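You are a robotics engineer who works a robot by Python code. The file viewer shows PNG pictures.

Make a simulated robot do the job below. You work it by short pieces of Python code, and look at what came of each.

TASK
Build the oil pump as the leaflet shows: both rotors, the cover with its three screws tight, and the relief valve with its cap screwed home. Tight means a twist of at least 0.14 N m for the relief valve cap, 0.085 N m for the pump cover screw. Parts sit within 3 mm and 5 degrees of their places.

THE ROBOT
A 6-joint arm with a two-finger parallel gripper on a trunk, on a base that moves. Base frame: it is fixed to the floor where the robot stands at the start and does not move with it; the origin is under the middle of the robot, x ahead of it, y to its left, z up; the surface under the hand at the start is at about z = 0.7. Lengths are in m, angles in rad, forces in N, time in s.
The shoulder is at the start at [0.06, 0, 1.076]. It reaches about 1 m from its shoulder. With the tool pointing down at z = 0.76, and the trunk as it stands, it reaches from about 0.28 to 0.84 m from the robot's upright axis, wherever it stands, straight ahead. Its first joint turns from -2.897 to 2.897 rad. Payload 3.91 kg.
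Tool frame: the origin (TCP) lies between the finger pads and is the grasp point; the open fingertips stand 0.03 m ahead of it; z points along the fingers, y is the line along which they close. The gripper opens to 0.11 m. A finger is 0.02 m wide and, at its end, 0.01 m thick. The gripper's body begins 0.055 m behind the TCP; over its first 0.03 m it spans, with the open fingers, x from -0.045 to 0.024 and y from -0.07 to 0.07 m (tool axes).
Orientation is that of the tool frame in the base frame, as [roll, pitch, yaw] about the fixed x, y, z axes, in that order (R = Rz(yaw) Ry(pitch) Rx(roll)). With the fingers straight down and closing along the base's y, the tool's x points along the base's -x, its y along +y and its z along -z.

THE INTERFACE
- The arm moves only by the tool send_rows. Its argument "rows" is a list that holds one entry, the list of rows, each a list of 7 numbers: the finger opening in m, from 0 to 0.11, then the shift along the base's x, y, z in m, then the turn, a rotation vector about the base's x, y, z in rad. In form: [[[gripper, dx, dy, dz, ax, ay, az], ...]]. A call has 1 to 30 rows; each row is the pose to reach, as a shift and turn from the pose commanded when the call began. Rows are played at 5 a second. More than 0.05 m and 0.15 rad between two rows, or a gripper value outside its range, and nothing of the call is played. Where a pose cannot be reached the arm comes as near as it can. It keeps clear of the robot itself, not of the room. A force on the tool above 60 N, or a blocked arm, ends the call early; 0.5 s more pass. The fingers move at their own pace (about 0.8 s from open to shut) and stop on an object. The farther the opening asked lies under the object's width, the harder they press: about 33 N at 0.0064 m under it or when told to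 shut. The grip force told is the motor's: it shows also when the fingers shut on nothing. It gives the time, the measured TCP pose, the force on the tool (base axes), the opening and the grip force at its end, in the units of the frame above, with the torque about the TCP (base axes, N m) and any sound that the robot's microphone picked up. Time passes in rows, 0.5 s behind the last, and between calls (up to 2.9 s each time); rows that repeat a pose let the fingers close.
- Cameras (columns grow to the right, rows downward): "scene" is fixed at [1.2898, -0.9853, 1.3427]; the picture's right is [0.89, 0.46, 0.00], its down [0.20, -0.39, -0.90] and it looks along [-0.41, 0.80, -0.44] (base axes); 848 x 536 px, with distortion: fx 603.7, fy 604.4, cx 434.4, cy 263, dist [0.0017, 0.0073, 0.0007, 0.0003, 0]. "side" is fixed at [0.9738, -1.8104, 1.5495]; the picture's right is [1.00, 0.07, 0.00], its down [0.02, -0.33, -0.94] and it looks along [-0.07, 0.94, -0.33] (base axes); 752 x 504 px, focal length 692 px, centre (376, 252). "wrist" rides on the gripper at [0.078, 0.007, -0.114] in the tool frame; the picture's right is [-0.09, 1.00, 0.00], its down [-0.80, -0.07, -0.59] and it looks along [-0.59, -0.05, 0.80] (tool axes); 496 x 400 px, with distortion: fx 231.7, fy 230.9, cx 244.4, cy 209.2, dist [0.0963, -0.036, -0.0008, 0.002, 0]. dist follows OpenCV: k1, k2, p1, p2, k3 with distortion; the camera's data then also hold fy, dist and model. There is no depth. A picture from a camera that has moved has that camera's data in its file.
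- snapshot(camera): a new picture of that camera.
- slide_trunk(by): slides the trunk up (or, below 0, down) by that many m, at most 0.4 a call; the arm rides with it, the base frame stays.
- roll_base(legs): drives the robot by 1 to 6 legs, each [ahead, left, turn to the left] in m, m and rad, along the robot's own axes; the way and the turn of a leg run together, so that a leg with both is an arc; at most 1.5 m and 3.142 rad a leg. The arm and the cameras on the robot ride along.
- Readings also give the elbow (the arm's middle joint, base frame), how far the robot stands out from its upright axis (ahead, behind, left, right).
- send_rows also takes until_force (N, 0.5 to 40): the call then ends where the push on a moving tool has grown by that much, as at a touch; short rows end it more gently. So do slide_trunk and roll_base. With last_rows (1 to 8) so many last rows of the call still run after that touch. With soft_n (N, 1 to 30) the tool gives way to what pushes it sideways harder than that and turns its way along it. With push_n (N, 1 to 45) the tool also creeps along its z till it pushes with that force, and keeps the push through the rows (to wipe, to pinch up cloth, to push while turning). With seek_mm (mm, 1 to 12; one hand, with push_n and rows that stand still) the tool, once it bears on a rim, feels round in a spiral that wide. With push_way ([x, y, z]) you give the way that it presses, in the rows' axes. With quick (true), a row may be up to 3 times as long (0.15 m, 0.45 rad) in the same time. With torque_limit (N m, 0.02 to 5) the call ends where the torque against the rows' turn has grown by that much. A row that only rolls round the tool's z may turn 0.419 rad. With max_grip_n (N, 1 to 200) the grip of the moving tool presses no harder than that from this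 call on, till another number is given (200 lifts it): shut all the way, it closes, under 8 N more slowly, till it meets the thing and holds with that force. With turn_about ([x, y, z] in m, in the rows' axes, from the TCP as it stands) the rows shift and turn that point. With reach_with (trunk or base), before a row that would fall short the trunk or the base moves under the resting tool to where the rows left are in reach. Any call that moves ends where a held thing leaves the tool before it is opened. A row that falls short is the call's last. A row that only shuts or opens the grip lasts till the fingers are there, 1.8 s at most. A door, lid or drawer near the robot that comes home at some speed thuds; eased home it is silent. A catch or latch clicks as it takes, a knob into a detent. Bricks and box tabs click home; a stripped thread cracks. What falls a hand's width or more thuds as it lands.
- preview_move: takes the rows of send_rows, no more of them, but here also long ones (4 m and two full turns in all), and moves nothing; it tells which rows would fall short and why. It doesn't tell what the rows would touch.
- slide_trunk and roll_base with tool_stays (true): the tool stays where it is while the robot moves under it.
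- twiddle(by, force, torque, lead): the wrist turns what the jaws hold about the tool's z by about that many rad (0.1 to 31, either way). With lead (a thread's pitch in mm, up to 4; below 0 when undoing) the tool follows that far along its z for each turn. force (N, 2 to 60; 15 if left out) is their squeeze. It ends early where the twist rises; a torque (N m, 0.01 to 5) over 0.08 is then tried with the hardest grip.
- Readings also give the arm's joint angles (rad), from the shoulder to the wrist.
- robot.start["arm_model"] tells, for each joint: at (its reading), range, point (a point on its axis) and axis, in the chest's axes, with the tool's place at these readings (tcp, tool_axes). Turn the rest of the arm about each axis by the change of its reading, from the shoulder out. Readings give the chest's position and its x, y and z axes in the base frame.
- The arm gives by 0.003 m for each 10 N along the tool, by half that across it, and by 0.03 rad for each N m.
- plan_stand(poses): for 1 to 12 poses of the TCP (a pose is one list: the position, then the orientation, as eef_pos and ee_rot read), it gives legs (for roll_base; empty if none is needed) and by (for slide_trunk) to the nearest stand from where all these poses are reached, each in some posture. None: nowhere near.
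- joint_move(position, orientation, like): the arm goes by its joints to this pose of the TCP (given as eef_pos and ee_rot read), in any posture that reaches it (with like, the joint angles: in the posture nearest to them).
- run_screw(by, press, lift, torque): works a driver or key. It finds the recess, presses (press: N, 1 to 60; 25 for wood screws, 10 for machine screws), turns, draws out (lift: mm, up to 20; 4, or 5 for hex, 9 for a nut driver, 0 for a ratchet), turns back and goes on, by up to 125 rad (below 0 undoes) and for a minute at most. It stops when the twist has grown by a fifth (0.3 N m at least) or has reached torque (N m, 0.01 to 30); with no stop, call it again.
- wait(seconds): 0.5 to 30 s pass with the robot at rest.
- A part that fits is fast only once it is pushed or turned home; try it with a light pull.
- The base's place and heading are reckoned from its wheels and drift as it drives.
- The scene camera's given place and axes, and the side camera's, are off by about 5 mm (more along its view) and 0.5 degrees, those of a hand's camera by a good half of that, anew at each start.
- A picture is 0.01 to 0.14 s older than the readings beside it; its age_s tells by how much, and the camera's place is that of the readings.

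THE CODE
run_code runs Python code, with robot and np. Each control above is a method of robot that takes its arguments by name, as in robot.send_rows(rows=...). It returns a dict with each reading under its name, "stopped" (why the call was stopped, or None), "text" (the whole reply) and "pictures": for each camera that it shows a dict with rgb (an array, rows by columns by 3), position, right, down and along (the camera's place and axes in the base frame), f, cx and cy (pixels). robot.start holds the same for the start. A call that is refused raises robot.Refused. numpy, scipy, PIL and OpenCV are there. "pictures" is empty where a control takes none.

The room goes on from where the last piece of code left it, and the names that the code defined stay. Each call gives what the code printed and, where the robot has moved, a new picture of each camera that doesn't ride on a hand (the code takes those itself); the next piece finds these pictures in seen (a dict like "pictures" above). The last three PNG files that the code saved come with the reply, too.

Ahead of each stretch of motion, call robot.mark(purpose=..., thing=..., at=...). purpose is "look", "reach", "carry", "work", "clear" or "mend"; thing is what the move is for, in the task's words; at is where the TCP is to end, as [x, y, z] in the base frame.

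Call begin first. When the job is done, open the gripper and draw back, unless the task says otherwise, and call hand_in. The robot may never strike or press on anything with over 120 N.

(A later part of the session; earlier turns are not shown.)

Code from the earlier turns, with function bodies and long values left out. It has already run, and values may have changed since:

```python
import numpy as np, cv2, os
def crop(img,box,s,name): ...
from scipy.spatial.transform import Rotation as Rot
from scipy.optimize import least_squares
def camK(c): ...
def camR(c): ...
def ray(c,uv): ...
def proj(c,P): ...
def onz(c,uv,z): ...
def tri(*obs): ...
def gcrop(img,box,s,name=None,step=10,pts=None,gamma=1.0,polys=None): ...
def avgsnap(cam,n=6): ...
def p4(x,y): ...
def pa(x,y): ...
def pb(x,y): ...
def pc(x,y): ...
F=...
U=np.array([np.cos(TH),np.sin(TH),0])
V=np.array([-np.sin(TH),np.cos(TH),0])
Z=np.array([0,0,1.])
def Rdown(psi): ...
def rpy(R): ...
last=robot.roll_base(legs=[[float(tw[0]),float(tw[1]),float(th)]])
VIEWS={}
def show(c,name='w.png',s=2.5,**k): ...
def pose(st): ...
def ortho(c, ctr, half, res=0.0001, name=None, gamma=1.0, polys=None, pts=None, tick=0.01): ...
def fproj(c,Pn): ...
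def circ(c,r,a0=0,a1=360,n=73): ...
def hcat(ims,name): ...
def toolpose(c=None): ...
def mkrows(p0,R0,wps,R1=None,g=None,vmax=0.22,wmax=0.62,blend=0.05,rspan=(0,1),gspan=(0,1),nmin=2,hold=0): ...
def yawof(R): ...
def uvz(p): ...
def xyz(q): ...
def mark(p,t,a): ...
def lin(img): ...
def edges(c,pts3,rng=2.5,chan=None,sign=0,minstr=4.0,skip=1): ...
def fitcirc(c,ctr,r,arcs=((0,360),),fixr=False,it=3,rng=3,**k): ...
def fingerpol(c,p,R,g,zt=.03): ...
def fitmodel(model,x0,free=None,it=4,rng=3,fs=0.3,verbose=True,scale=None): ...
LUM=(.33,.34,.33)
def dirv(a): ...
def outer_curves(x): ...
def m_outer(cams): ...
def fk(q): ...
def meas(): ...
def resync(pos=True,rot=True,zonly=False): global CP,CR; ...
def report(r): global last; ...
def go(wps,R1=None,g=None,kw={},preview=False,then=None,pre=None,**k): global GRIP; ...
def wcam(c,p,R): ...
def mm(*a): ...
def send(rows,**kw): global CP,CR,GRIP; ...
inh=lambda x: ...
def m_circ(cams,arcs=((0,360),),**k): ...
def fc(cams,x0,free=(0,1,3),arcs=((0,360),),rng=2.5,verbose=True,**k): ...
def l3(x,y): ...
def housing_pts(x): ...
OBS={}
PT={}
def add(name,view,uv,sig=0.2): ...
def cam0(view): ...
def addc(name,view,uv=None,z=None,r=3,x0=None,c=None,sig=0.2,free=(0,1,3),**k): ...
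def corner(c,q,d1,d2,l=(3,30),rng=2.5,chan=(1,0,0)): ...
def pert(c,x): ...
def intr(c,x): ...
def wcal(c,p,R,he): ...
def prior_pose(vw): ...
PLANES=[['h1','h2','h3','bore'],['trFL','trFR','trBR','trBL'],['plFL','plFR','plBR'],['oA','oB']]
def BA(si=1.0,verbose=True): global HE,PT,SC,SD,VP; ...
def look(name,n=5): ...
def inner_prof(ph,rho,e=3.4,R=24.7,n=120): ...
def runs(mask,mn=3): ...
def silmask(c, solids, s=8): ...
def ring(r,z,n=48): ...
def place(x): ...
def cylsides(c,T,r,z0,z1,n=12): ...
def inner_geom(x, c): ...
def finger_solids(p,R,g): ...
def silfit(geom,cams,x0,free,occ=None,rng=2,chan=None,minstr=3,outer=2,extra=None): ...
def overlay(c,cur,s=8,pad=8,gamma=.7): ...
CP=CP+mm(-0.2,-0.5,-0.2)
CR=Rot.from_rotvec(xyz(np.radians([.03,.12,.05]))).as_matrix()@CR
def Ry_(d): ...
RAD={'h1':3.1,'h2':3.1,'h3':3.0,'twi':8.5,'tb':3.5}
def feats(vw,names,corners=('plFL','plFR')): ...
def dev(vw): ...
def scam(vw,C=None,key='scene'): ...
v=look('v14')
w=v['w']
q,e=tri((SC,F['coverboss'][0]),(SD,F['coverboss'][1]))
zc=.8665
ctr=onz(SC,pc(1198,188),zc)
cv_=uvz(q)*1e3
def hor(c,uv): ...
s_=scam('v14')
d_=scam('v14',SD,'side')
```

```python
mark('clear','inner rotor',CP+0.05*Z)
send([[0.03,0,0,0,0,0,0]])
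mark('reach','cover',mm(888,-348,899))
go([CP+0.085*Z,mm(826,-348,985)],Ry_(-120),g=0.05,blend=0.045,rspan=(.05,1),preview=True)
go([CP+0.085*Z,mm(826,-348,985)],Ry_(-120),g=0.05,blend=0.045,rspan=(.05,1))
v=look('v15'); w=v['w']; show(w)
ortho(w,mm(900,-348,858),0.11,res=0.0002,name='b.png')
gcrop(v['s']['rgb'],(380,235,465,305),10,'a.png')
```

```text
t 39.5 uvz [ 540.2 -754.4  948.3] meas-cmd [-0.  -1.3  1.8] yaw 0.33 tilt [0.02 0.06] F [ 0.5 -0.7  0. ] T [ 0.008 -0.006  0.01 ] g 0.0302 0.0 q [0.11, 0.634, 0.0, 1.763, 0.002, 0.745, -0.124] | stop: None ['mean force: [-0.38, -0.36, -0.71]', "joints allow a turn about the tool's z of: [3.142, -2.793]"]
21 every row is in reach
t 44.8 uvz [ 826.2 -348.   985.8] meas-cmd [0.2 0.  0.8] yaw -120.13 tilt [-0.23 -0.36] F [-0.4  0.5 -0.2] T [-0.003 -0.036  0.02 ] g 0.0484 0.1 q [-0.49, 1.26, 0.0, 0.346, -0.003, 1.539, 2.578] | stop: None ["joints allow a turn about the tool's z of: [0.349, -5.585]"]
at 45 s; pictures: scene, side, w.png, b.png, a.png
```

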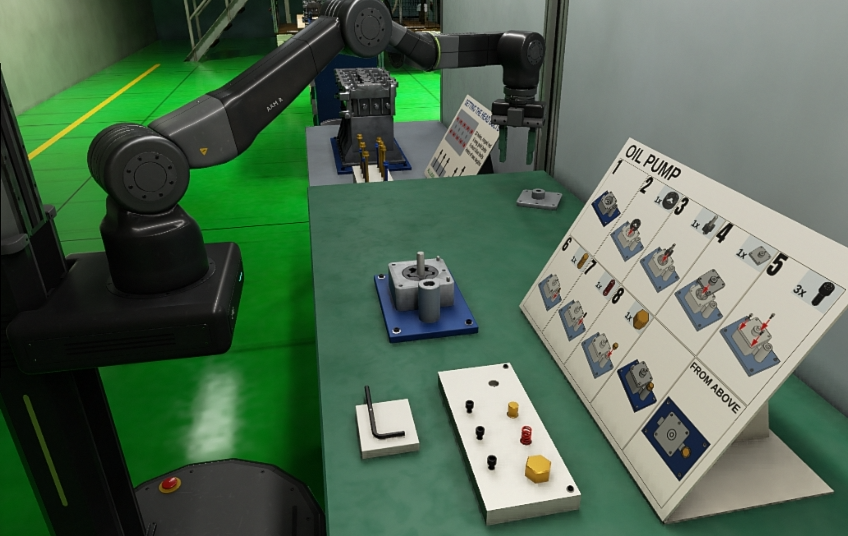

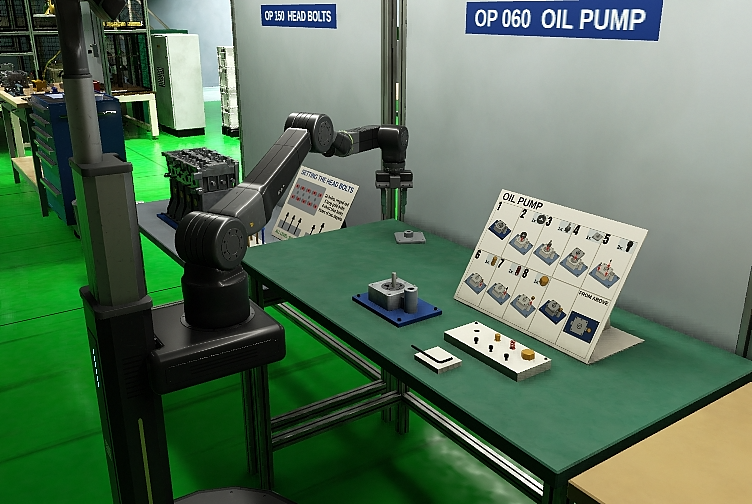

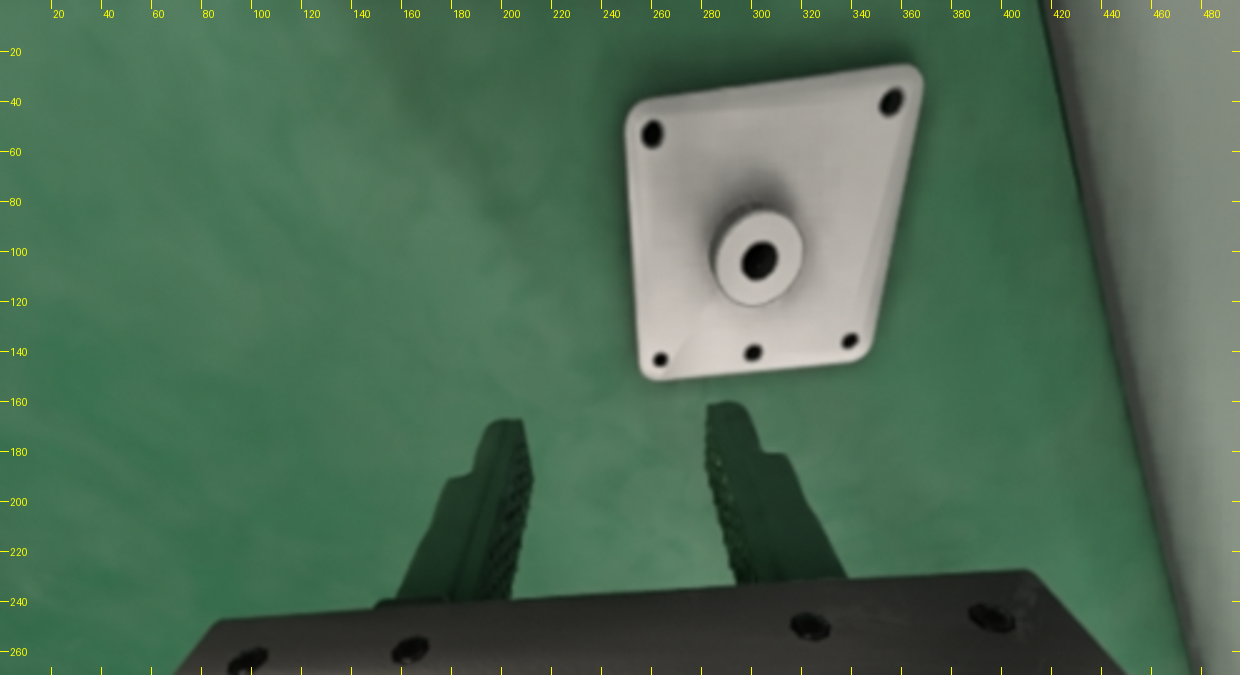

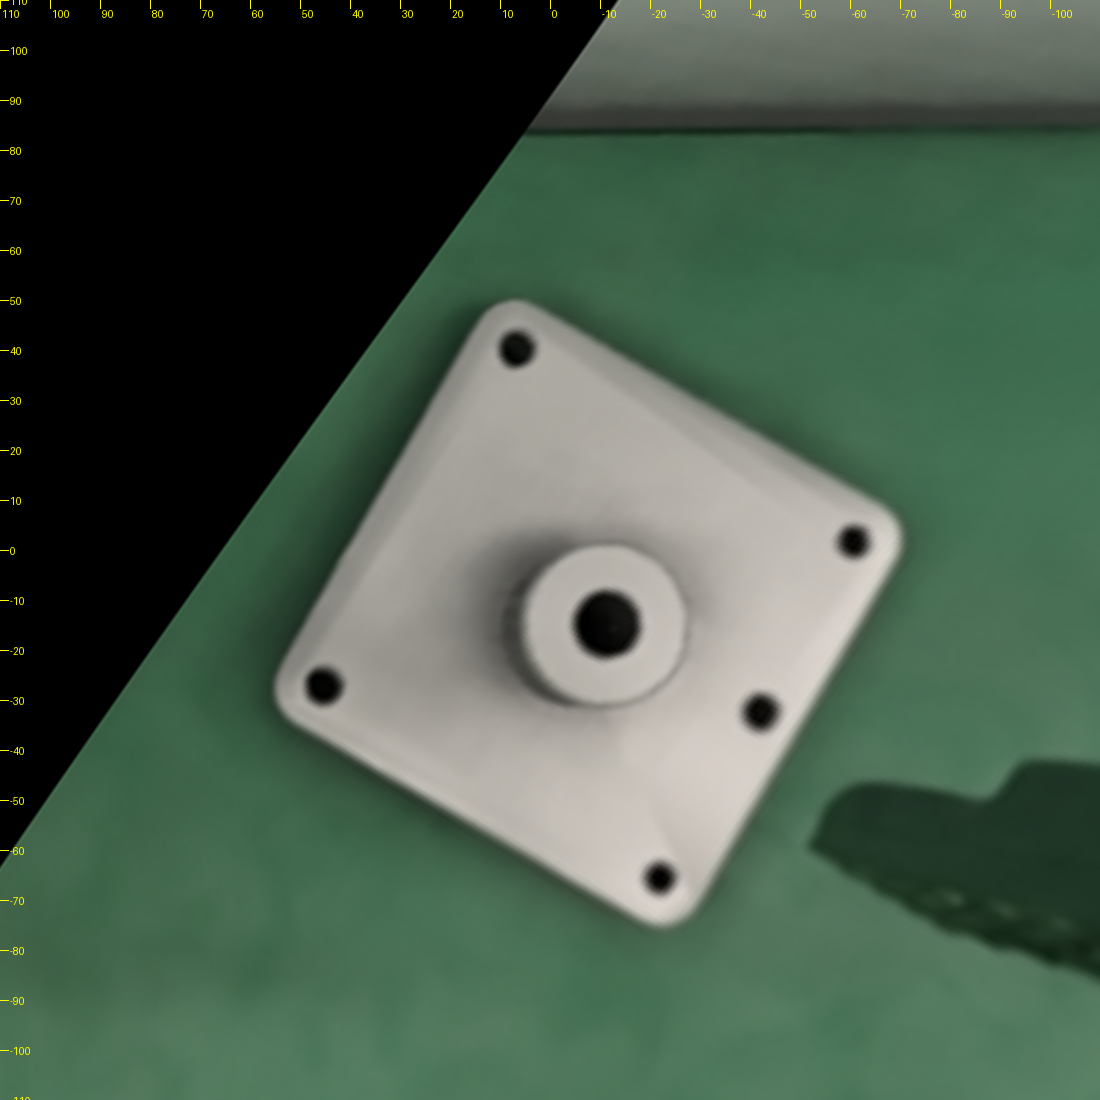

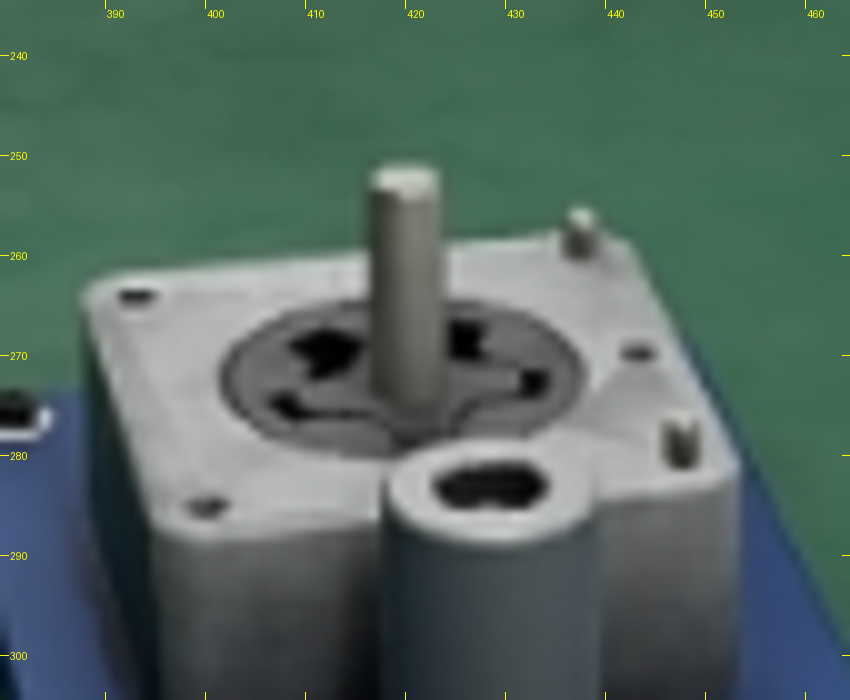

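```python
zc=868
CV={}
for k,uv,r in (('c_h1',(356.2,40.2),3.4),('c_h2',(260.5,53.3),3.4),('c_h3',(300.8,140.8),3.4),('c_d1',(339.3,135.8),3),('c_d2',(263.6,143.3),3)): CV[k]=addc(k,'v15',uv,zc,r,sig=.15)
CV['c_b']=addc('c_b','v15',(303.3,103.7),886,6.2,sig=.15); fc(w,[*CV['c_b'][:3],14.5],rng=1.3,chan=LUM,sign=0)
print('spacing',np.linalg.norm(CV['c_h1'][:2]-CV['c_h2'][:2]),np.linalg.norm(CV['c_d1'][:2]-CV['c_d2'][:2]),np.linalg.norm(CV['c_d1'][:2]-CV['c_h1'][:2]),np.linalg.norm(CV['c_d2'][:2]-CV['c_h2'][:2]))
before=last['robot x, y, heading']
mark('reach','cover',mm(886,-348,985))
r=robot.roll_base(legs=[[0.06,0.0,0.0]]); CP=CP+0.06*U; report(r); print(before,r['robot x, y, heading']); resync()
v=look('v16'); v['epoch']=1; w=v['w']; show(w)
```

```text
c_h1 v15 [ 937.18 -338.93  868.      3.31]
c_h2 v15 [ 872.56 -301.98  868.      3.52]
c_h3 v15 [ 867.61 -385.79  868.      3.3 ]
c_d1 v15 [ 900.29 -403.58  868.      2.9 ]
c_d2 v15 [ 835.78 -366.39  868.      2.76]
c_b v15 [ 883.33 -350.54  886.      5.88]
fit [ 883.29 -350.09  886.     14.01] n 72 med 0.182 sd [0.07 0.06 0.05]
spacing 74.43094716725582 74.4615893306121 74.4324967677751 74.16831018434898
t 46.3 uvz [ 886.4 -348.5  984.9] meas-cmd [ 0.4 -0.5 -0.1] yaw -120.16 tilt [-0.21 -0.39] F [-0.6  0.   0.2] T [ 0.017 -0.027  0.   ] g 0.0484 0.1 q [-0.49, 1.26, 0.0, 0.344, -0.003, 1.539, 2.578] | stop: None []
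[0.4521, -0.452, 0.666] [0.4972, -0.4189, 0.667]
at 46 s; pictures: scene, side, w.png
```

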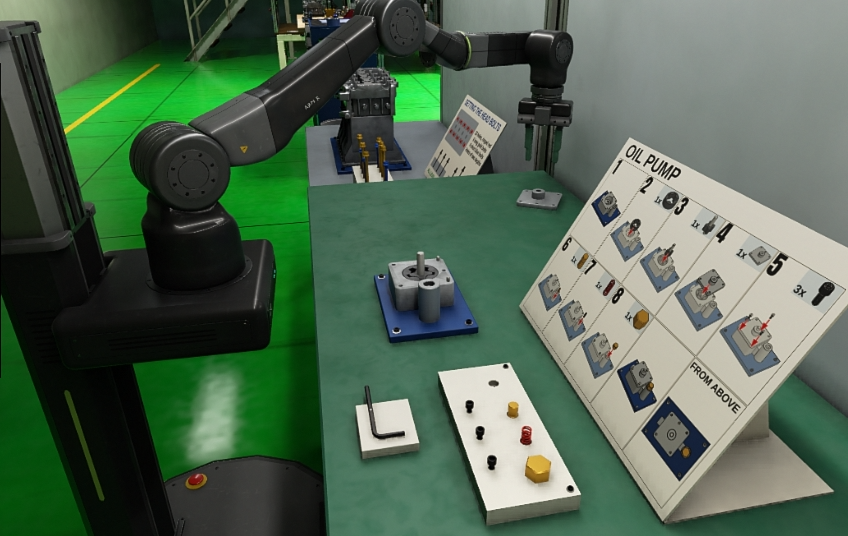

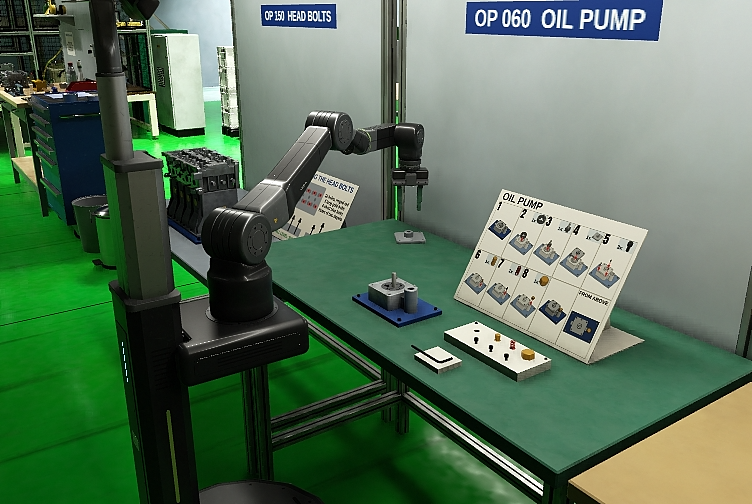

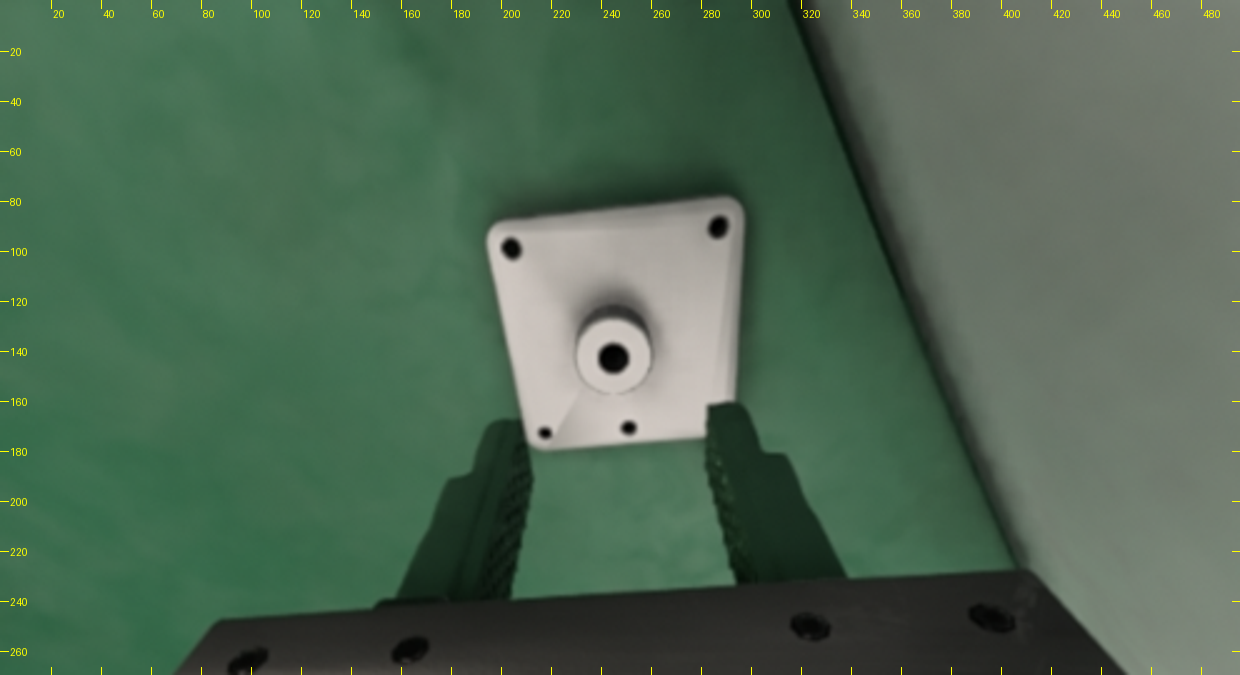

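```python
for k in ('c_h1','c_h2','c_h3','c_d2','c_b'): addc(k,'v16',x0=CV[k],sig=.15)
add('c_b','sc',F['coverboss'][0],.3); add('c_b','sd',F['coverboss'][1],.4)
add('c_h1','sc',pc(1292,172),.3);add('c_h3','sc',pc(1184,216),.3)
PLANES.append(['c_h1','c_h2','c_h3','c_d2'])
BA(verbose=False); dev('v14');dev('v15');dev('v16')
print({k:PT[k].round(2) for k in PT if k[:2]=='c_' or k in('h1','h2','h3','oA','plFL','trFL','sh')})
print(np.linalg.norm(PT['c_h1']-PT['c_h2']),np.linalg.norm(PT['h1']-PT['h2']))
d=PT['c_h1']-PT['c_h2']; print(np.degrees(np.arctan2(d[1],d[0]))-90)
```

```text
c_h1 v16 [ 937.51 -339.16  868.      3.43]
c_h2 v16 [ 873.34 -301.98  868.      3.41]
c_h3 v16 [ 867.96 -385.72  868.      3.19]
c_d2 v16 [ 836.08 -366.38  868.      2.65]
c_b v16 [ 884.33 -350.44  886.      5.74]
cost 34.33905103586588 dof 133
sc [11.5 -5.5  4.1 -2.8  0.8  1.5 -0.2  0.1  0.1 -0.1] sd [  2.8 -11.1   3.7  -4.8   0.8   5.9]
he [ 1.36 -0.88 -0.16 -0.33 -0.18 -1.59 -0.75 -0.12 -0.39  1.1 ] [1.   0.51 2.1  1.92 2.89 1.43 2.52 0.73 0.75 2.17]
v14 true-cmd [ 0.13 -0.44  1.25] [ 0.07 -0.06 -0.19]
v15 true-cmd [0.44 0.24 0.25] [-0.19  0.12 -0.12]
v16 true-cmd [-0.24 -0.22  0.28] [-0.    0.01  0.05]
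{'c_b': array([ 884.15, -350.34,  885.18]), 'c_d2': array([ 836.36, -365.73,  868.67]), 'c_h1': array([ 937.79, -338.47,  868.66]), 'c_h2': array([ 873.39, -301.37,  868.63]), 'c_h3': array([ 868.2 , -385.14,  868.68]), 'h1': array([ 500.9 , -713.1 ,  911.54]), 'h2': array([ 501.34, -787.09,  911.58]), 'h3': array([ 576.18, -749.66,  911.51]), 'oA': array([ 478.2 , -254.5 ,  880.09]), 'plFL': array([ 472.51, -666.04,  870.31]), 'sh': array([ 538.07, -753.28,  889.89]), 'trFL': array([ 521.29, -967.71,  879.63])}
74.31437794370008 73.98628317271061
-119.94099747960871
at 46 s; pictures: none, as the robot has not moved
```

```python
tgt=mm(884.3,-350.2,899.7)
mark('reach','cover',tgt)
go([tgt+0.04*Z,tgt],Ry_(-119.9),g=0.044,vmax=0.09,then=0.0)
v=look('v17'); w=v['w']
# cover model in its own frame (origin: boss axis at plate top)
a=np.radians(-119.94);Mc=np.array([[np.cos(a),np.sin(a),0],[-np.sin(a),np.cos(a),0],[0,0,1]])
org=np.r_[PT['c_b'][:2],868.66]
CM={k:Mc@(PT[k]-org) for k in ('c_h1','c_h2','c_h3','c_d2','c_b')}
CM['c_d1']=Mc@(uvz(onz(VIEWS['v15']['c'],OBS[('c_d1','v15')][0],.86866))*1e3-org)
CRAD={'c_h1':3.45,'c_h2':3.45,'c_h3':3.3,'c_d1':2.9,'c_d2':2.9,'c_b':6.0}
print({k:x.round(2) for k,x in CM.items()})
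def m_cover(cams,names): return lambda x:[(c,place(x)(CM[k]+ring(CRAD[k]+x[6],0,24)),dict(chan=LUM,minstr=2)) for c in cams for k in names]
names=['c_h1','c_h2','c_h3','c_b']
xc17=fitmodel(m_cover([w],names),[*org,-119.94,0,0,0],free=[0,1,2,3,6]); print('in hand',inh(xc17))
if 0.024<last['grip_width']<0.032:
    mark('carry','cover',mm(538.5,-753.3,950.5))
    go(CP+mm(-2,-2,25),vmax=0.05)
    v=look('v18'); w=v['w']
    xc18=fitmodel(m_cover([w],names),xc17+[-2,-2,25,0,0,0,0],free=[0,1,2,3,6]); print('in hand',inh(xc18))
hcat([gcrop(VIEWS[k]['w']['rgb'],(165,95,335,245),4,gamma=.7) for k in ('v17','v18') if k in VIEWS],'a.png')
```

```text
t 49.0 uvz [ 884.  -350.2  899.5] meas-cmd [-0.3 -0.  -0.2] yaw -120.13 tilt [-0.04  0.  ] F [ 1.7 -0.6  1.6] T [0.114 0.126 0.   ] g 0.0296 33.4 q [-0.49, 1.33, 0.0, 0.438, 0.0, 1.372, 2.578] | stop: None ["joints allow a turn about the tool's z of: [0.349, -5.585]"]
{'c_h1': array([-37.06,  40.55,  -0.  ]), 'c_h2': array([-37.06, -33.76,  -0.03]), 'c_h3': array([38.12,  3.55,  0.02]), 'c_d2': array([ 37.19, -33.73,   0.01]), 'c_b': array([ 0.  ,  0.  , 16.52]), 'c_d1': array([37.34, 40.78,  0.  ])}
fit [ 884.19 -350.07  869.05 -119.56    0.      0.      0.03] n 96 med 0.144 sd [0.05 0.06 0.14 0.06 0.03]
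in hand [ 0.05 -0.16 30.65]
t 50.4 uvz [ 880.8 -352.3  924.2] meas-cmd [-1.5 -0.1 -0.5] yaw -120.1 tilt [ 0.1  -0.14] F [ 0.1 -0.6 -2.1] T [-0.016  0.013  0.01 ] g 0.0296 33.8 q [-0.489, 1.29, 0.0, 0.456, -0.003, 1.393, 2.578] | stop: None ["joints allow a turn about the tool's z of: [0.349, -5.585]"]
fit [ 882.19 -352.05  894.07 -119.59    0.      0.      0.05] n 96 med 0.153 sd [0.05 0.06 0.14 0.06 0.03]
in hand [ 0.07 -0.17 30.63]
at 50 s; pictures: scene, side, a.png
```

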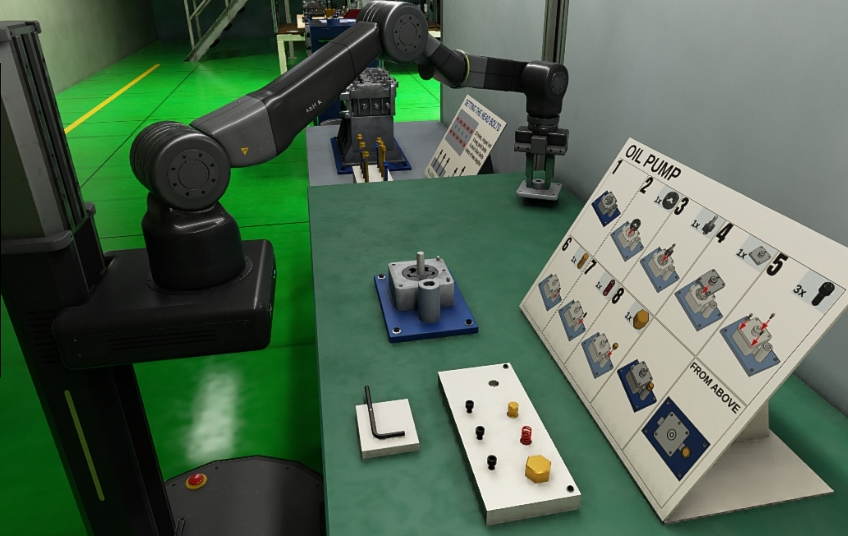

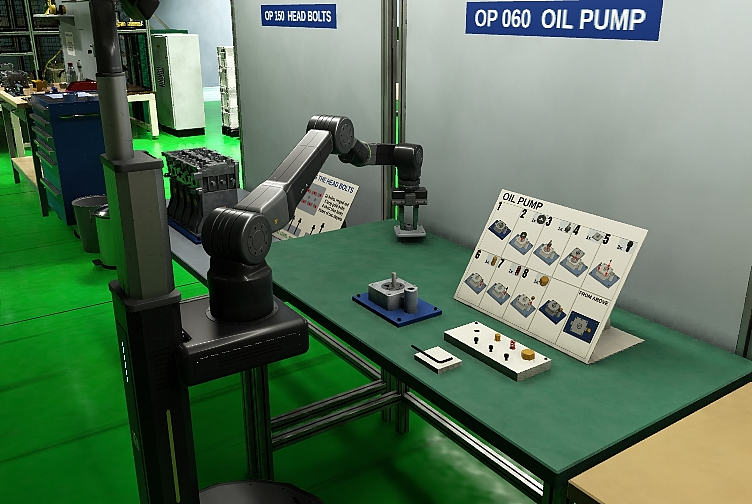

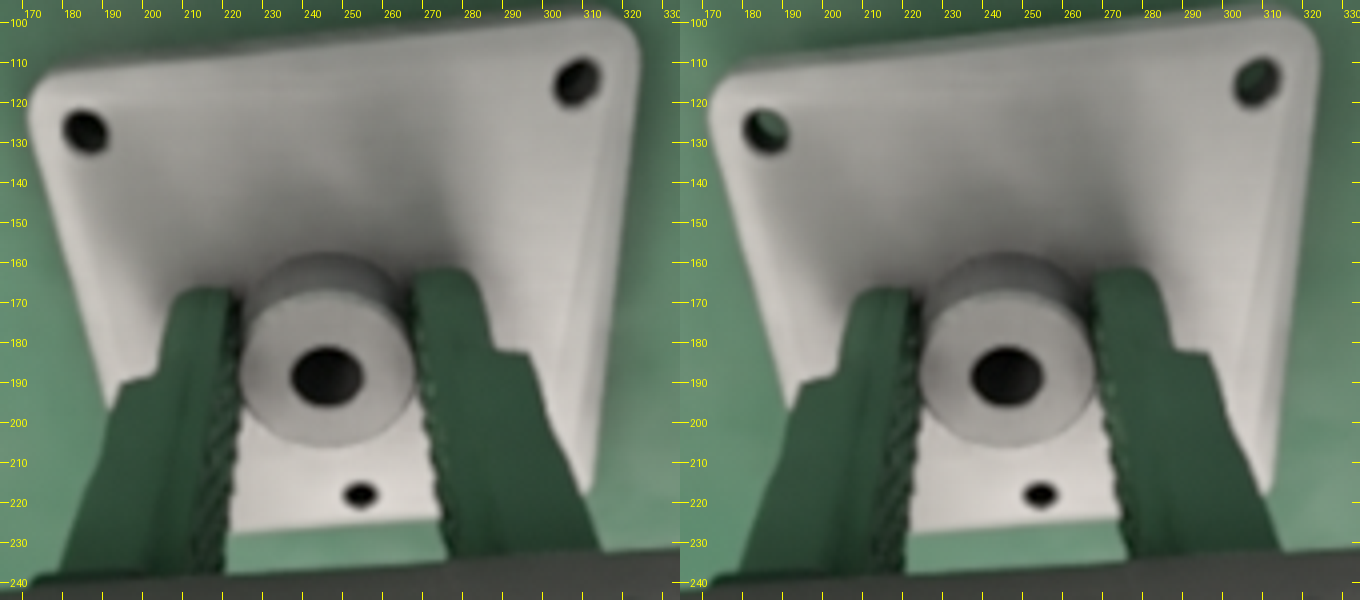

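```python
mark('carry','cover',mm(538.2,-753.2,952.5))
go([mm(720,-540,1005),mm(538.2,-753.2,1020),mm(538.2,-753.2,994)],Ry_(0.05),vmax=0.16,blend=0.05,rspan=(.05,.92))
v=look('v19'); w=v['w']; show(w)
gcrop(v['s']['rgb'],(375,210,470,300),10,'a.png',gamma=.7)
```

```text
t 56.0 uvz [ 537.5 -752.6  995.1] meas-cmd [-0.7  0.6  1.1] yaw 0.03 tilt [-0.03  0.03] F [-0.1  0.7 -2.4] T [-0.016  0.013  0.04 ] g 0.0296 32.9 q [0.126, 0.44, 0.0, 1.897, 0.002, 0.805, -0.134] | stop: None ["joints allow a turn about the tool's z of: [3.142, -2.793]"]
at 56 s; pictures: scene, side, w.png, a.png
```

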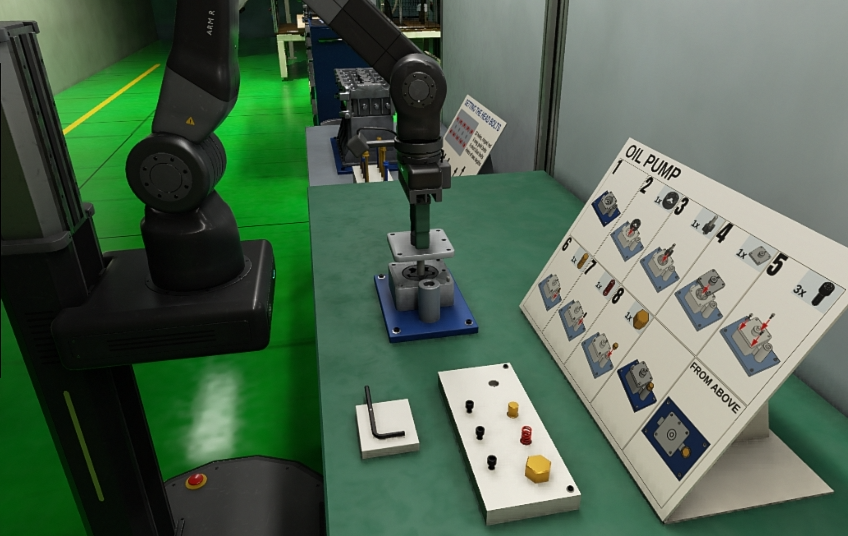

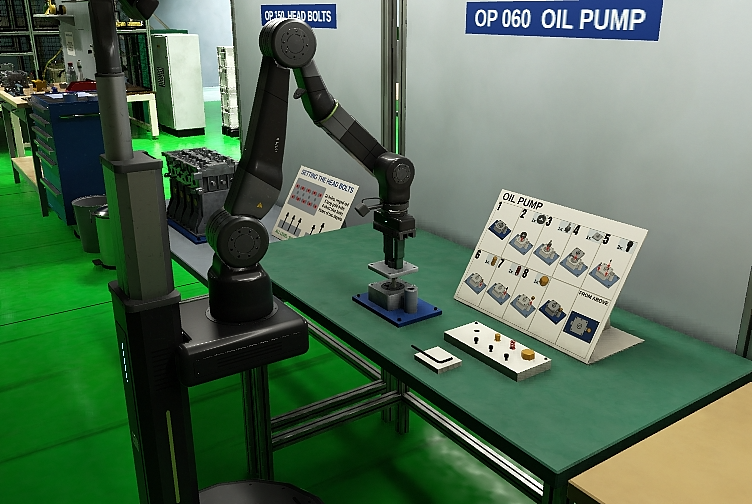

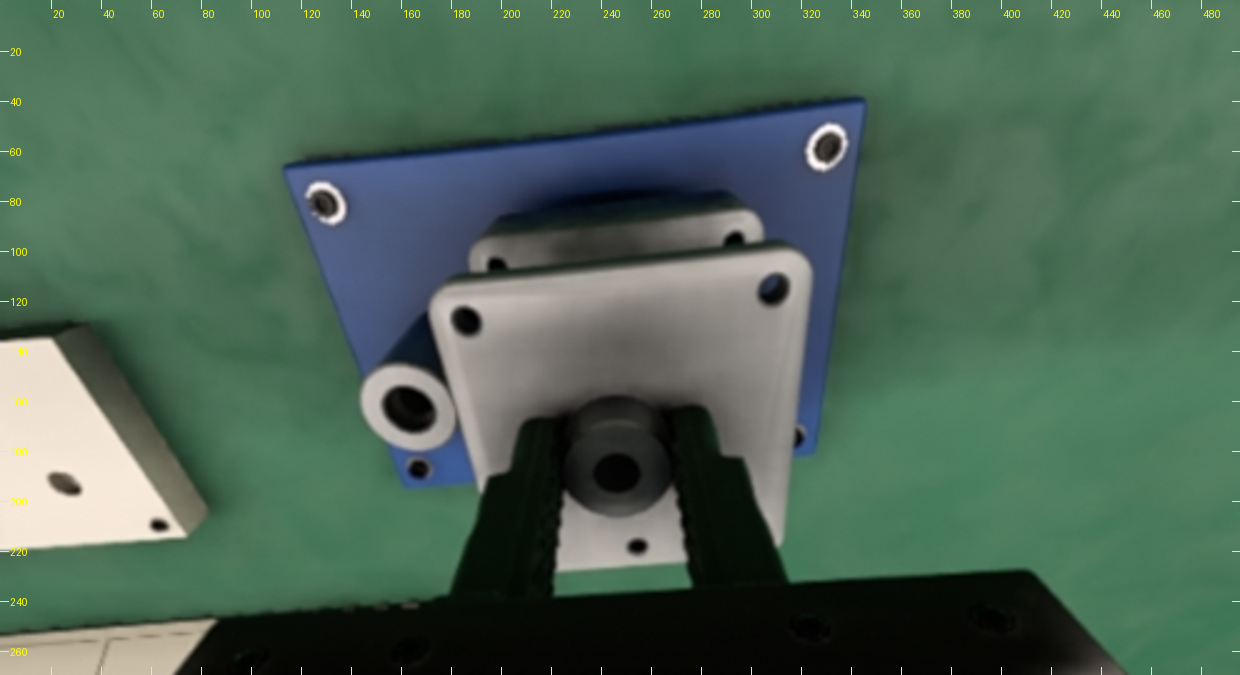

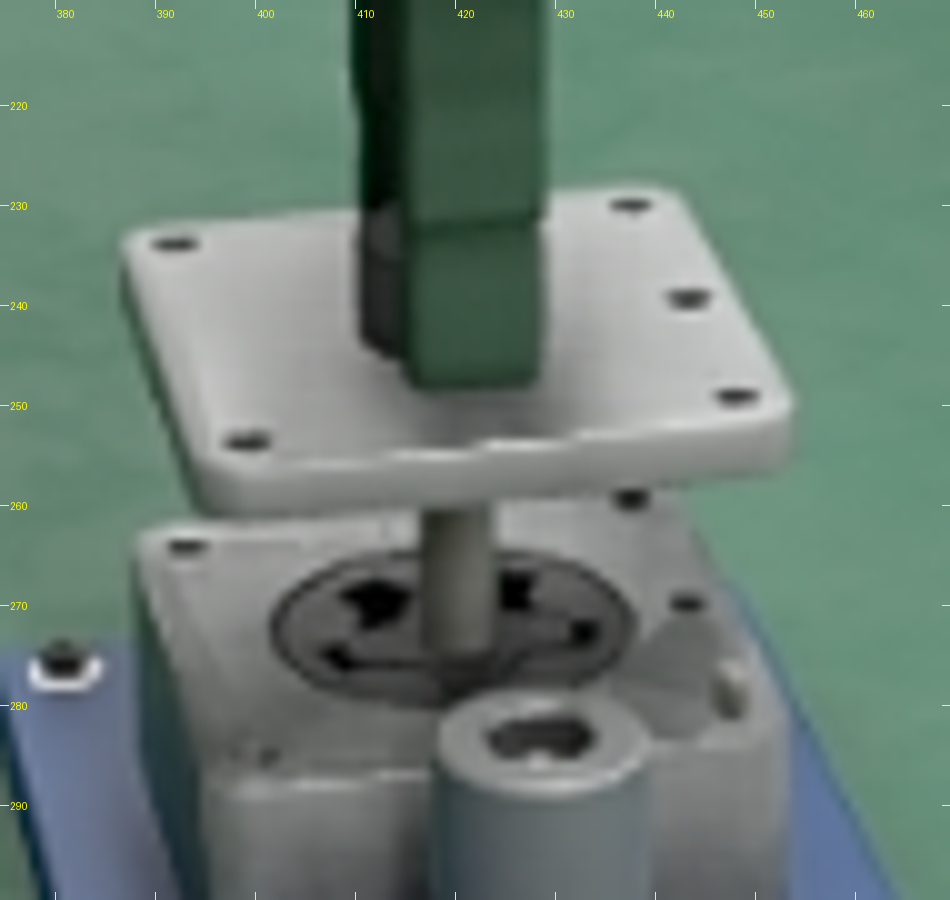

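```python
# washers of the base plate as further fixed marks
RAD.update(wA=6.3,wB=6.3)
for nm,uv in (('wA',(330,58)),('wB',(130.3,81))):
    q=uvz(onz(VIEWS['v19']['w'],uv,.8715))*1e3
    for vw in ('v7','v8','v9','v10','v13','v14','v19'):
        addc(nm,vw,x0=[*q,6.6],c=VIEWS[vw].get('c',VIEWS[vw]['w']),sig=.2,chan=(1,0,-.7),rng=1.5)
feats('v19',['twi','tb'])
BA(verbose=False); dev('v19')
c=VIEWS['v19']['c']; s_=scam('v19')
x0=[*(uvz(VP['v19'][0])*1e3-[0,0,30.6]),0.4,0,0,0]
xa=fitmodel(m_cover([c],names),x0,free=[0,1,2,3,6])
mod=lambda x:m_cover([c],names)(x)+m_cover([s_],['c_h1','c_h2','c_h3','c_d1','c_d2'])(x)
xb=fitmodel(mod,xa,rng=1.5)
print('bottom of hole',uvz(place(xb)([0,0,-10]))*1e3)
d=PT['h1']-PT['h2']; hy=np.degrees(np.arctan2(d[1],d[0]))-90
print('housing yaw',hy,{k:PT[k].round(2) for k in('sh','bore','h1','h2','h3','twi','wA','wB')})
st=fc(scam('v15'),[*PT['sh'][:2],PT['h1'][2]+36,5],free=(0,2,3),rng=1.3)
```

```text
wA v7 [ 483.82 -677.11  871.5     6.38]
wA v8 [ 484.07 -676.96  871.5     6.35]
wA v9 [ 484.09 -676.94  871.5     6.32]
wA v10 [ 483.91 -676.98  871.5     6.28]
wA v13 [ 483.84 -677.06  871.5     6.41]
wA v14 [ 483.8  -676.99  871.5     6.31]
wA v19 [ 483.84 -677.89  871.5     6.37]
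wB v7 [ 484.81 -850.6   871.5     6.34]
wB v8 [ 484.92 -850.37  871.5     6.23]
wB v9 [ 485.01 -850.42  871.5     6.25]
wB v10 [ 484.96 -850.51  871.5     6.27]
wB v13 [ 484.94 -850.55  871.5     6.38]
wB v14 [ 485.01 -850.46  871.5     6.25]
wB v19 [ 485.12 -851.    871.5     6.4 ]
twi v19 [ 538.47 -822.26  929.5     8.53]
tb v19 [ 609.81 -975.58  880.34    3.47]
cost 39.7029620709639 dof 163
sc [11.4 -5.7  4.2 -2.8  0.7  1.5 -0.2  0.1  0.1 -0. ] sd [  2.7 -11.3   3.7  -4.8   0.8   5.8]
he [ 1.39 -0.89 -0.19 -0.26 -0.09 -1.38 -0.48 -0.17 -0.38  1.26] [1.   0.5  2.09 1.9  2.87 1.41 2.5  0.73 0.74 2.09]
v19 true-cmd [-0.17  0.48  0.55] [ 0.06 -0.01 -0.07]
fit [ 537.98 -752.77  963.92    0.43    0.      0.      0.09] n 96 med 0.17 sd [0.08 0.05 0.17 0.06 0.03]
fit [ 537.91 -752.73  964.25    0.45   -0.03   -0.09    0.11] n 205 med 0.137 sd [0.05 0.04 0.07 0.06 0.1  0.11 0.03]
bottom of hole [ 537.9157 -752.7153  954.2494]
housing yaw 0.3411608330179945 {'sh': array([ 538.05, -753.3 ,  889.82]), 'bore': array([ 538.01, -749.88,  911.5 ]), 'h1': array([ 500.85, -713.11,  911.48]), 'h2': array([ 501.29, -787.12,  911.51]), 'h3': array([ 576.16, -749.68,  911.45]), 'twi': array([ 538.4 , -821.94,  929.45]), 'wA': array([ 483.82, -677.15,  871.91]), 'wB': array([ 484.84, -850.32,  871.82])}
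fit [ 538.61 -753.3   947.25    4.9 ] n 24 med 0.078 sd [0.2  0.16 0.17]
at 56 s; pictures: none, as the robot has not moved
```

```python
q=uvz(CP)*1e3
go([mm(q[0]+.3,q[1]-.6,991),mm(q[0]+.15,q[1]-.55,950.3)],Ry_(-0.03),vmax=0.018,blend=0.001,kw=dict(until_force=7))
v=look('v20'); w=v['w']
hcat([gcrop(w['rgb'],(165,85,335,245),4,gamma=.7),gcrop(v['s']['rgb'],(380,230,465,305),8,gamma=.7)],'a.png')
```

```text
t 59.4 uvz [ 538.2 -753.6  952.2] meas-cmd [-0.2  0.2  1.9] yaw 0.07 tilt [-0.03 -0.08] F [ 0.7 -0.4  1. ] T [-0.147  0.105  0.03 ] g 0.0296 33.2 q [0.127, 0.539, 0.0, 1.932, 0.0, 0.672, -0.138] | stop: None ["joints allow a turn about the tool's z of: [3.142, -2.793]"]
at 59 s; pictures: scene, side, a.png
```

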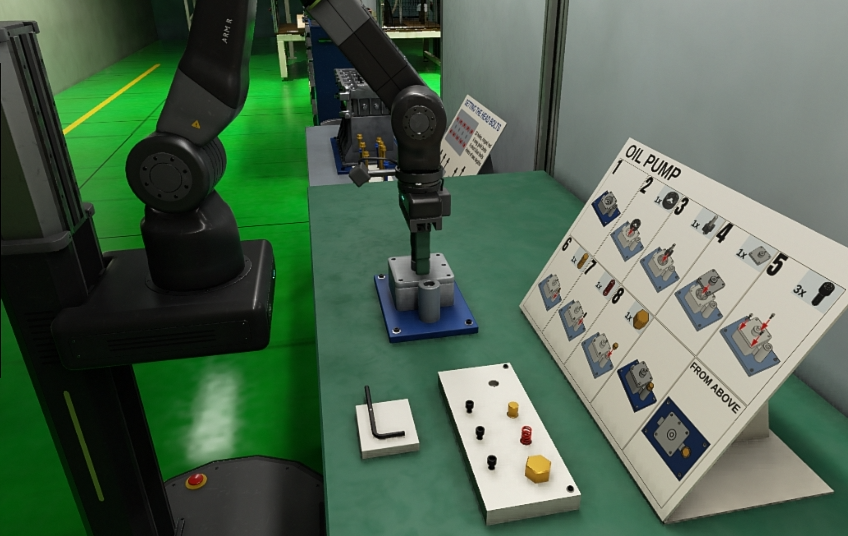

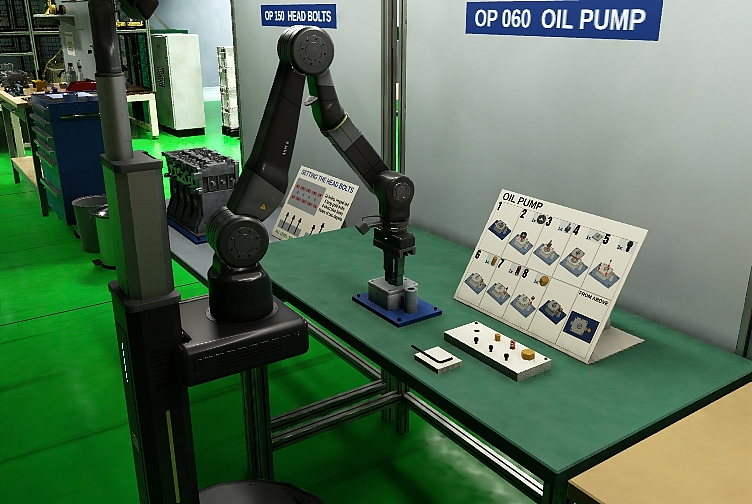

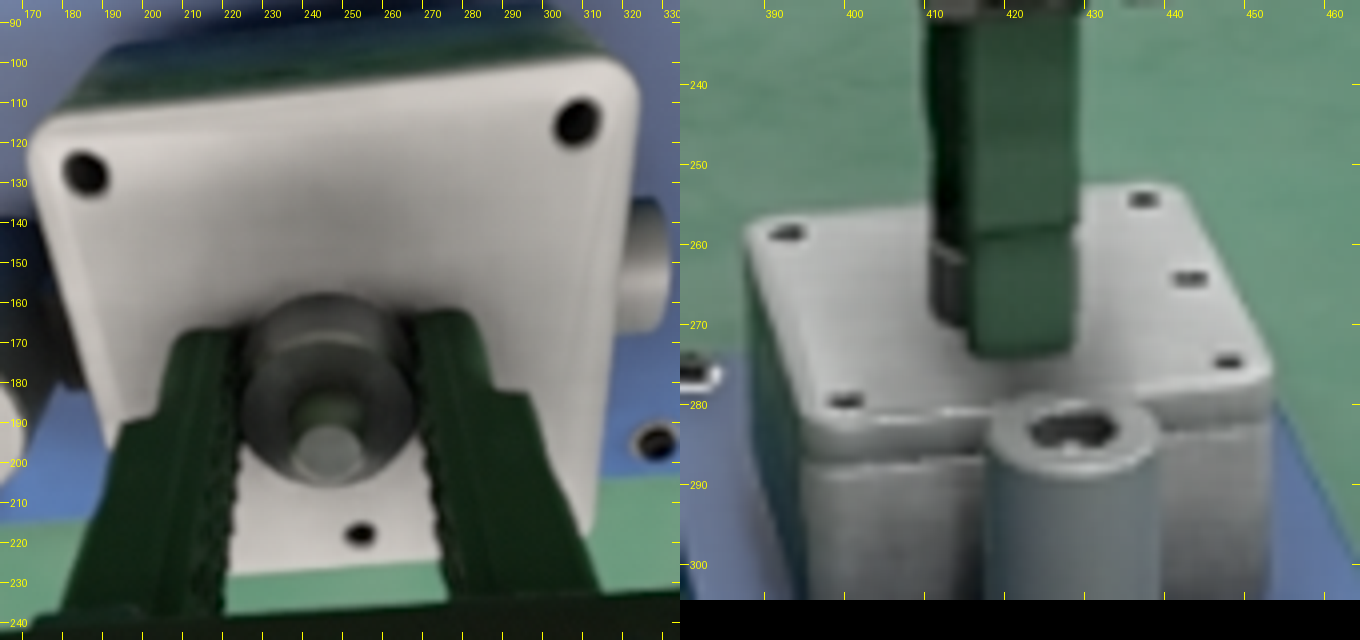

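```python
def feats(vw,names,corners=('plFL','plFR')):
    c=VIEWS[vw]['w']
    for k in names:
        if k in('wA','wB'): addc(k,vw,x0=[*PT[k],6.35],sig=.2,chan=(1,0,-.7),rng=2)
        else: addc(k,vw,x0=[*PT[k],RAD[k]],sig=.15)
    for nm in corners:
        d1,d2={'plFL':(U,-V),'plFR':(U,V),'trFL':(U,-V),'trFR':(U,V),'trBR':(-U,V),'trBL':(-U,-V)}[nm]
        try: add(nm,vw,corner(c,mm(PT[nm]),d1,d2,l=(3,22),rng=2.5,chan=(0,-.5,1) if nm[0]=='p' else (1,0,0)),.5 if nm[0]=='p' else .3)
        except Exception as e: print('no corner',nm)
def locate(vw,sp=0.7,sr=2.0):
    """pose of one wrist view from the fixed marks"""
    p,R=prior_pose(vw); l=[n for n,v_ in OBS if v_==vw and n in PT]
    mk=lambda d:(p+d[:3]*1e-3,Rot.from_rotvec(d[3:]*1e-3).as_matrix()@R)
    def f(d):
        e=(fproj(wcal(VIEWS[vw]['wrist'],*mk(d),HE),np.array([mm(PT[n]) for n in l]))-np.array([OBS[(n,vw)][0] for n in l]))/np.array([OBS[(n,vw)][1] for n in l])[:,None]
        e=e.ravel(); return np.r_[d[:3]/sp,d[3:]/sr,np.sign(e)*np.sqrt(4*np.log1p(e*e/4))]
    s=least_squares(f,np.zeros(6)); VP[vw]=mk(s.x); VIEWS[vw]['c']=wcal(VIEWS[vw]['wrist'],*VP[vw],HE); print('cost',round(2*s.cost,1),end=' '); dev(vw)
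    return VIEWS[vw]['c']
feats('v20',['twi','wA','wB']); c=locate('v20'); s_=scam('v20')
mod=lambda x:m_cover([c],['c_h1','c_h2','c_h3'])(x)+m_cover([s_],['c_h1','c_h2','c_h3','c_d1','c_d2'])(x)
xcov=fitmodel(mod,[538.1,-753.3,921.6,.35,0,0,.1],rng=1.5)
for k in ('c_h1','c_h2','c_h3'): print(k,uvz(place(xcov)(CM[k]))*1e3)
def screw_geom(x,c):
    # u,v,z of head top, -, lean u, lean v, head r, head h, shank r, shank end depth
    T=place(x)
    sol=[(T(ring(x[6],0)),T(ring(x[6],-x[7]))),(T(ring(x[8],-x[7])),T(ring(x[8],-x[9])))]
    return sol,[sol[0][0],sol[0][1],sol[1][1]]+cylsides(c,T,x[6],-.5,-x[7]+.5)+cylsides(c,T,x[8],-x[7],-x[9])
c11=VIEWS['v11']['c']; c12=VIEWS['v12']['c']; ims=[]; XS={}
for k,uv in (('s1',(189.7,94.8)),('s2',(141.3,98.5)),('s3',(92,102.3))):
    q,e=tri((c11,uv),(SC,F[k][0]))
    XS[k],cur=silfit(screw_geom,[c11,SC],[*uvz(q)*1e3,0,0,0,5,6.5,3,14.5],free=[0,1,2,6,7,8,9],chan=LUM)
    ims+=[overlay(c11,cur,10,4),overlay(SC,cur,12,4)]
hcat(ims,'a.png')
print(PT['trFL'])
```

```text
twi v20 [ 537.87 -821.39  929.45    8.5 ]
wA v20 [ 484.13 -677.7   871.91    6.26]
wB v20 [ 484.82 -849.56  871.82    6.2 ]
cost 1.1 v20 true-cmd [-0.33  0.19  1.33] [-0.04  0.02  0.08]
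fit [ 537.99 -753.63  921.27    0.54    0.1     0.2     0.07] n 179 med 0.11 sd [0.05 0.05 0.07 0.06 0.1  0.14 0.03]
c_h1 [ 500.5507 -713.4244  921.1982]
c_h2 [ 501.2437 -787.7352  921.4364]
c_h3 [ 576.0673 -749.7264  921.2069]
fit [  542.07 -1049.8    892.03     0.       0.       0.       4.6      5.73     3.08    12.79] n 210 med 0.143 sd [0.04 0.05 0.14 0.04 0.27 0.08 0.21]
fit [  542.33 -1094.81   891.76     0.       0.       0.       4.62     5.46     3.31    12.31] n 205 med 0.092 sd [0.03 0.05 0.17 0.03 0.29 0.07 0.23]
fit [  542.65 -1139.84   891.95     0.       0.       0.       4.62     5.47     3.37    12.34] n 216 med 0.103 sd [0.03 0.05 0.13 0.04 0.28 0.05 0.18]
[ 521.2744 -967.721   879.5638]
at 59 s; pictures: a.png
```

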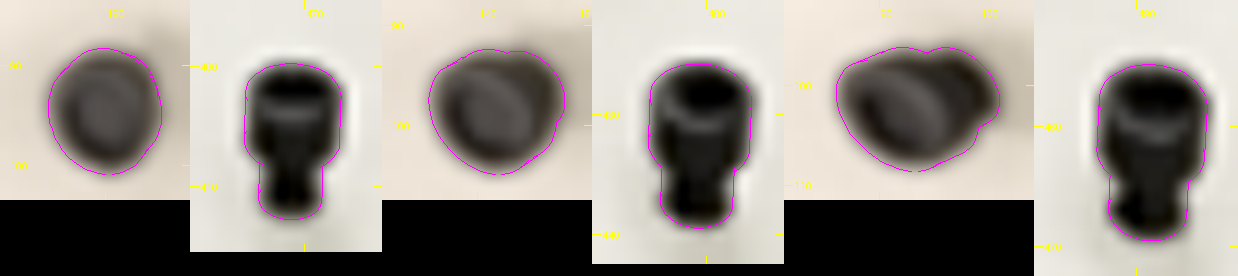

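```python
mark('clear','cover',CP+0.04*Z)
send([[0.042,0,0,0.001,0,0,0]])
tgt=mm(542.1,-1049.8,911.3)
mark('reach','pump cover screw',tgt)
go([CP+0.06*Z,mm(542.1,-1049.8,975),tgt],Ry_(0),g=0.026,blend=0.035,gspan=(.25,.8),vmax=0.18,then=0.0)
v=look('v21'); w=v['w']; show(w)
hcat([gcrop(w['rgb'],(205,135,285,215),8,gamma=.55),gcrop(v['s']['rgb'],(445,365,505,435),9,gamma=.6)],'a.png')
```

```text
t 60.2 uvz [ 538.7 -753.7  952.2] meas-cmd [0.4 0.1 0.9] yaw 0.07 tilt [ 0.06 -0.08] F [-0.3  0.6  1.6] T [-0.023  0.019 -0.04 ] g 0.0411 0.1 q [0.127, 0.539, 0.0, 1.93, 0.0, 0.672, -0.138] | stop: None ["joints allow a turn about the tool's z of: [3.142, -2.793]"]
t 64.2 uvz [  541.5 -1051.3   910.3] meas-cmd [-0.6 -1.5 -1. ] yaw 0.13 tilt [-0.35  0.12] F [-0.4 -1.1  2.9] T [-0.05   0.002 -0.04 ] g 0.0084 33.3 q [0.728, 0.878, 0.0, 1.403, -0.005, 0.864, -0.735] | stop: None ["joints allow a turn about the tool's z of: [3.665, -2.269]"]
at 64 s; pictures: scene, side, w.png, a.png
```

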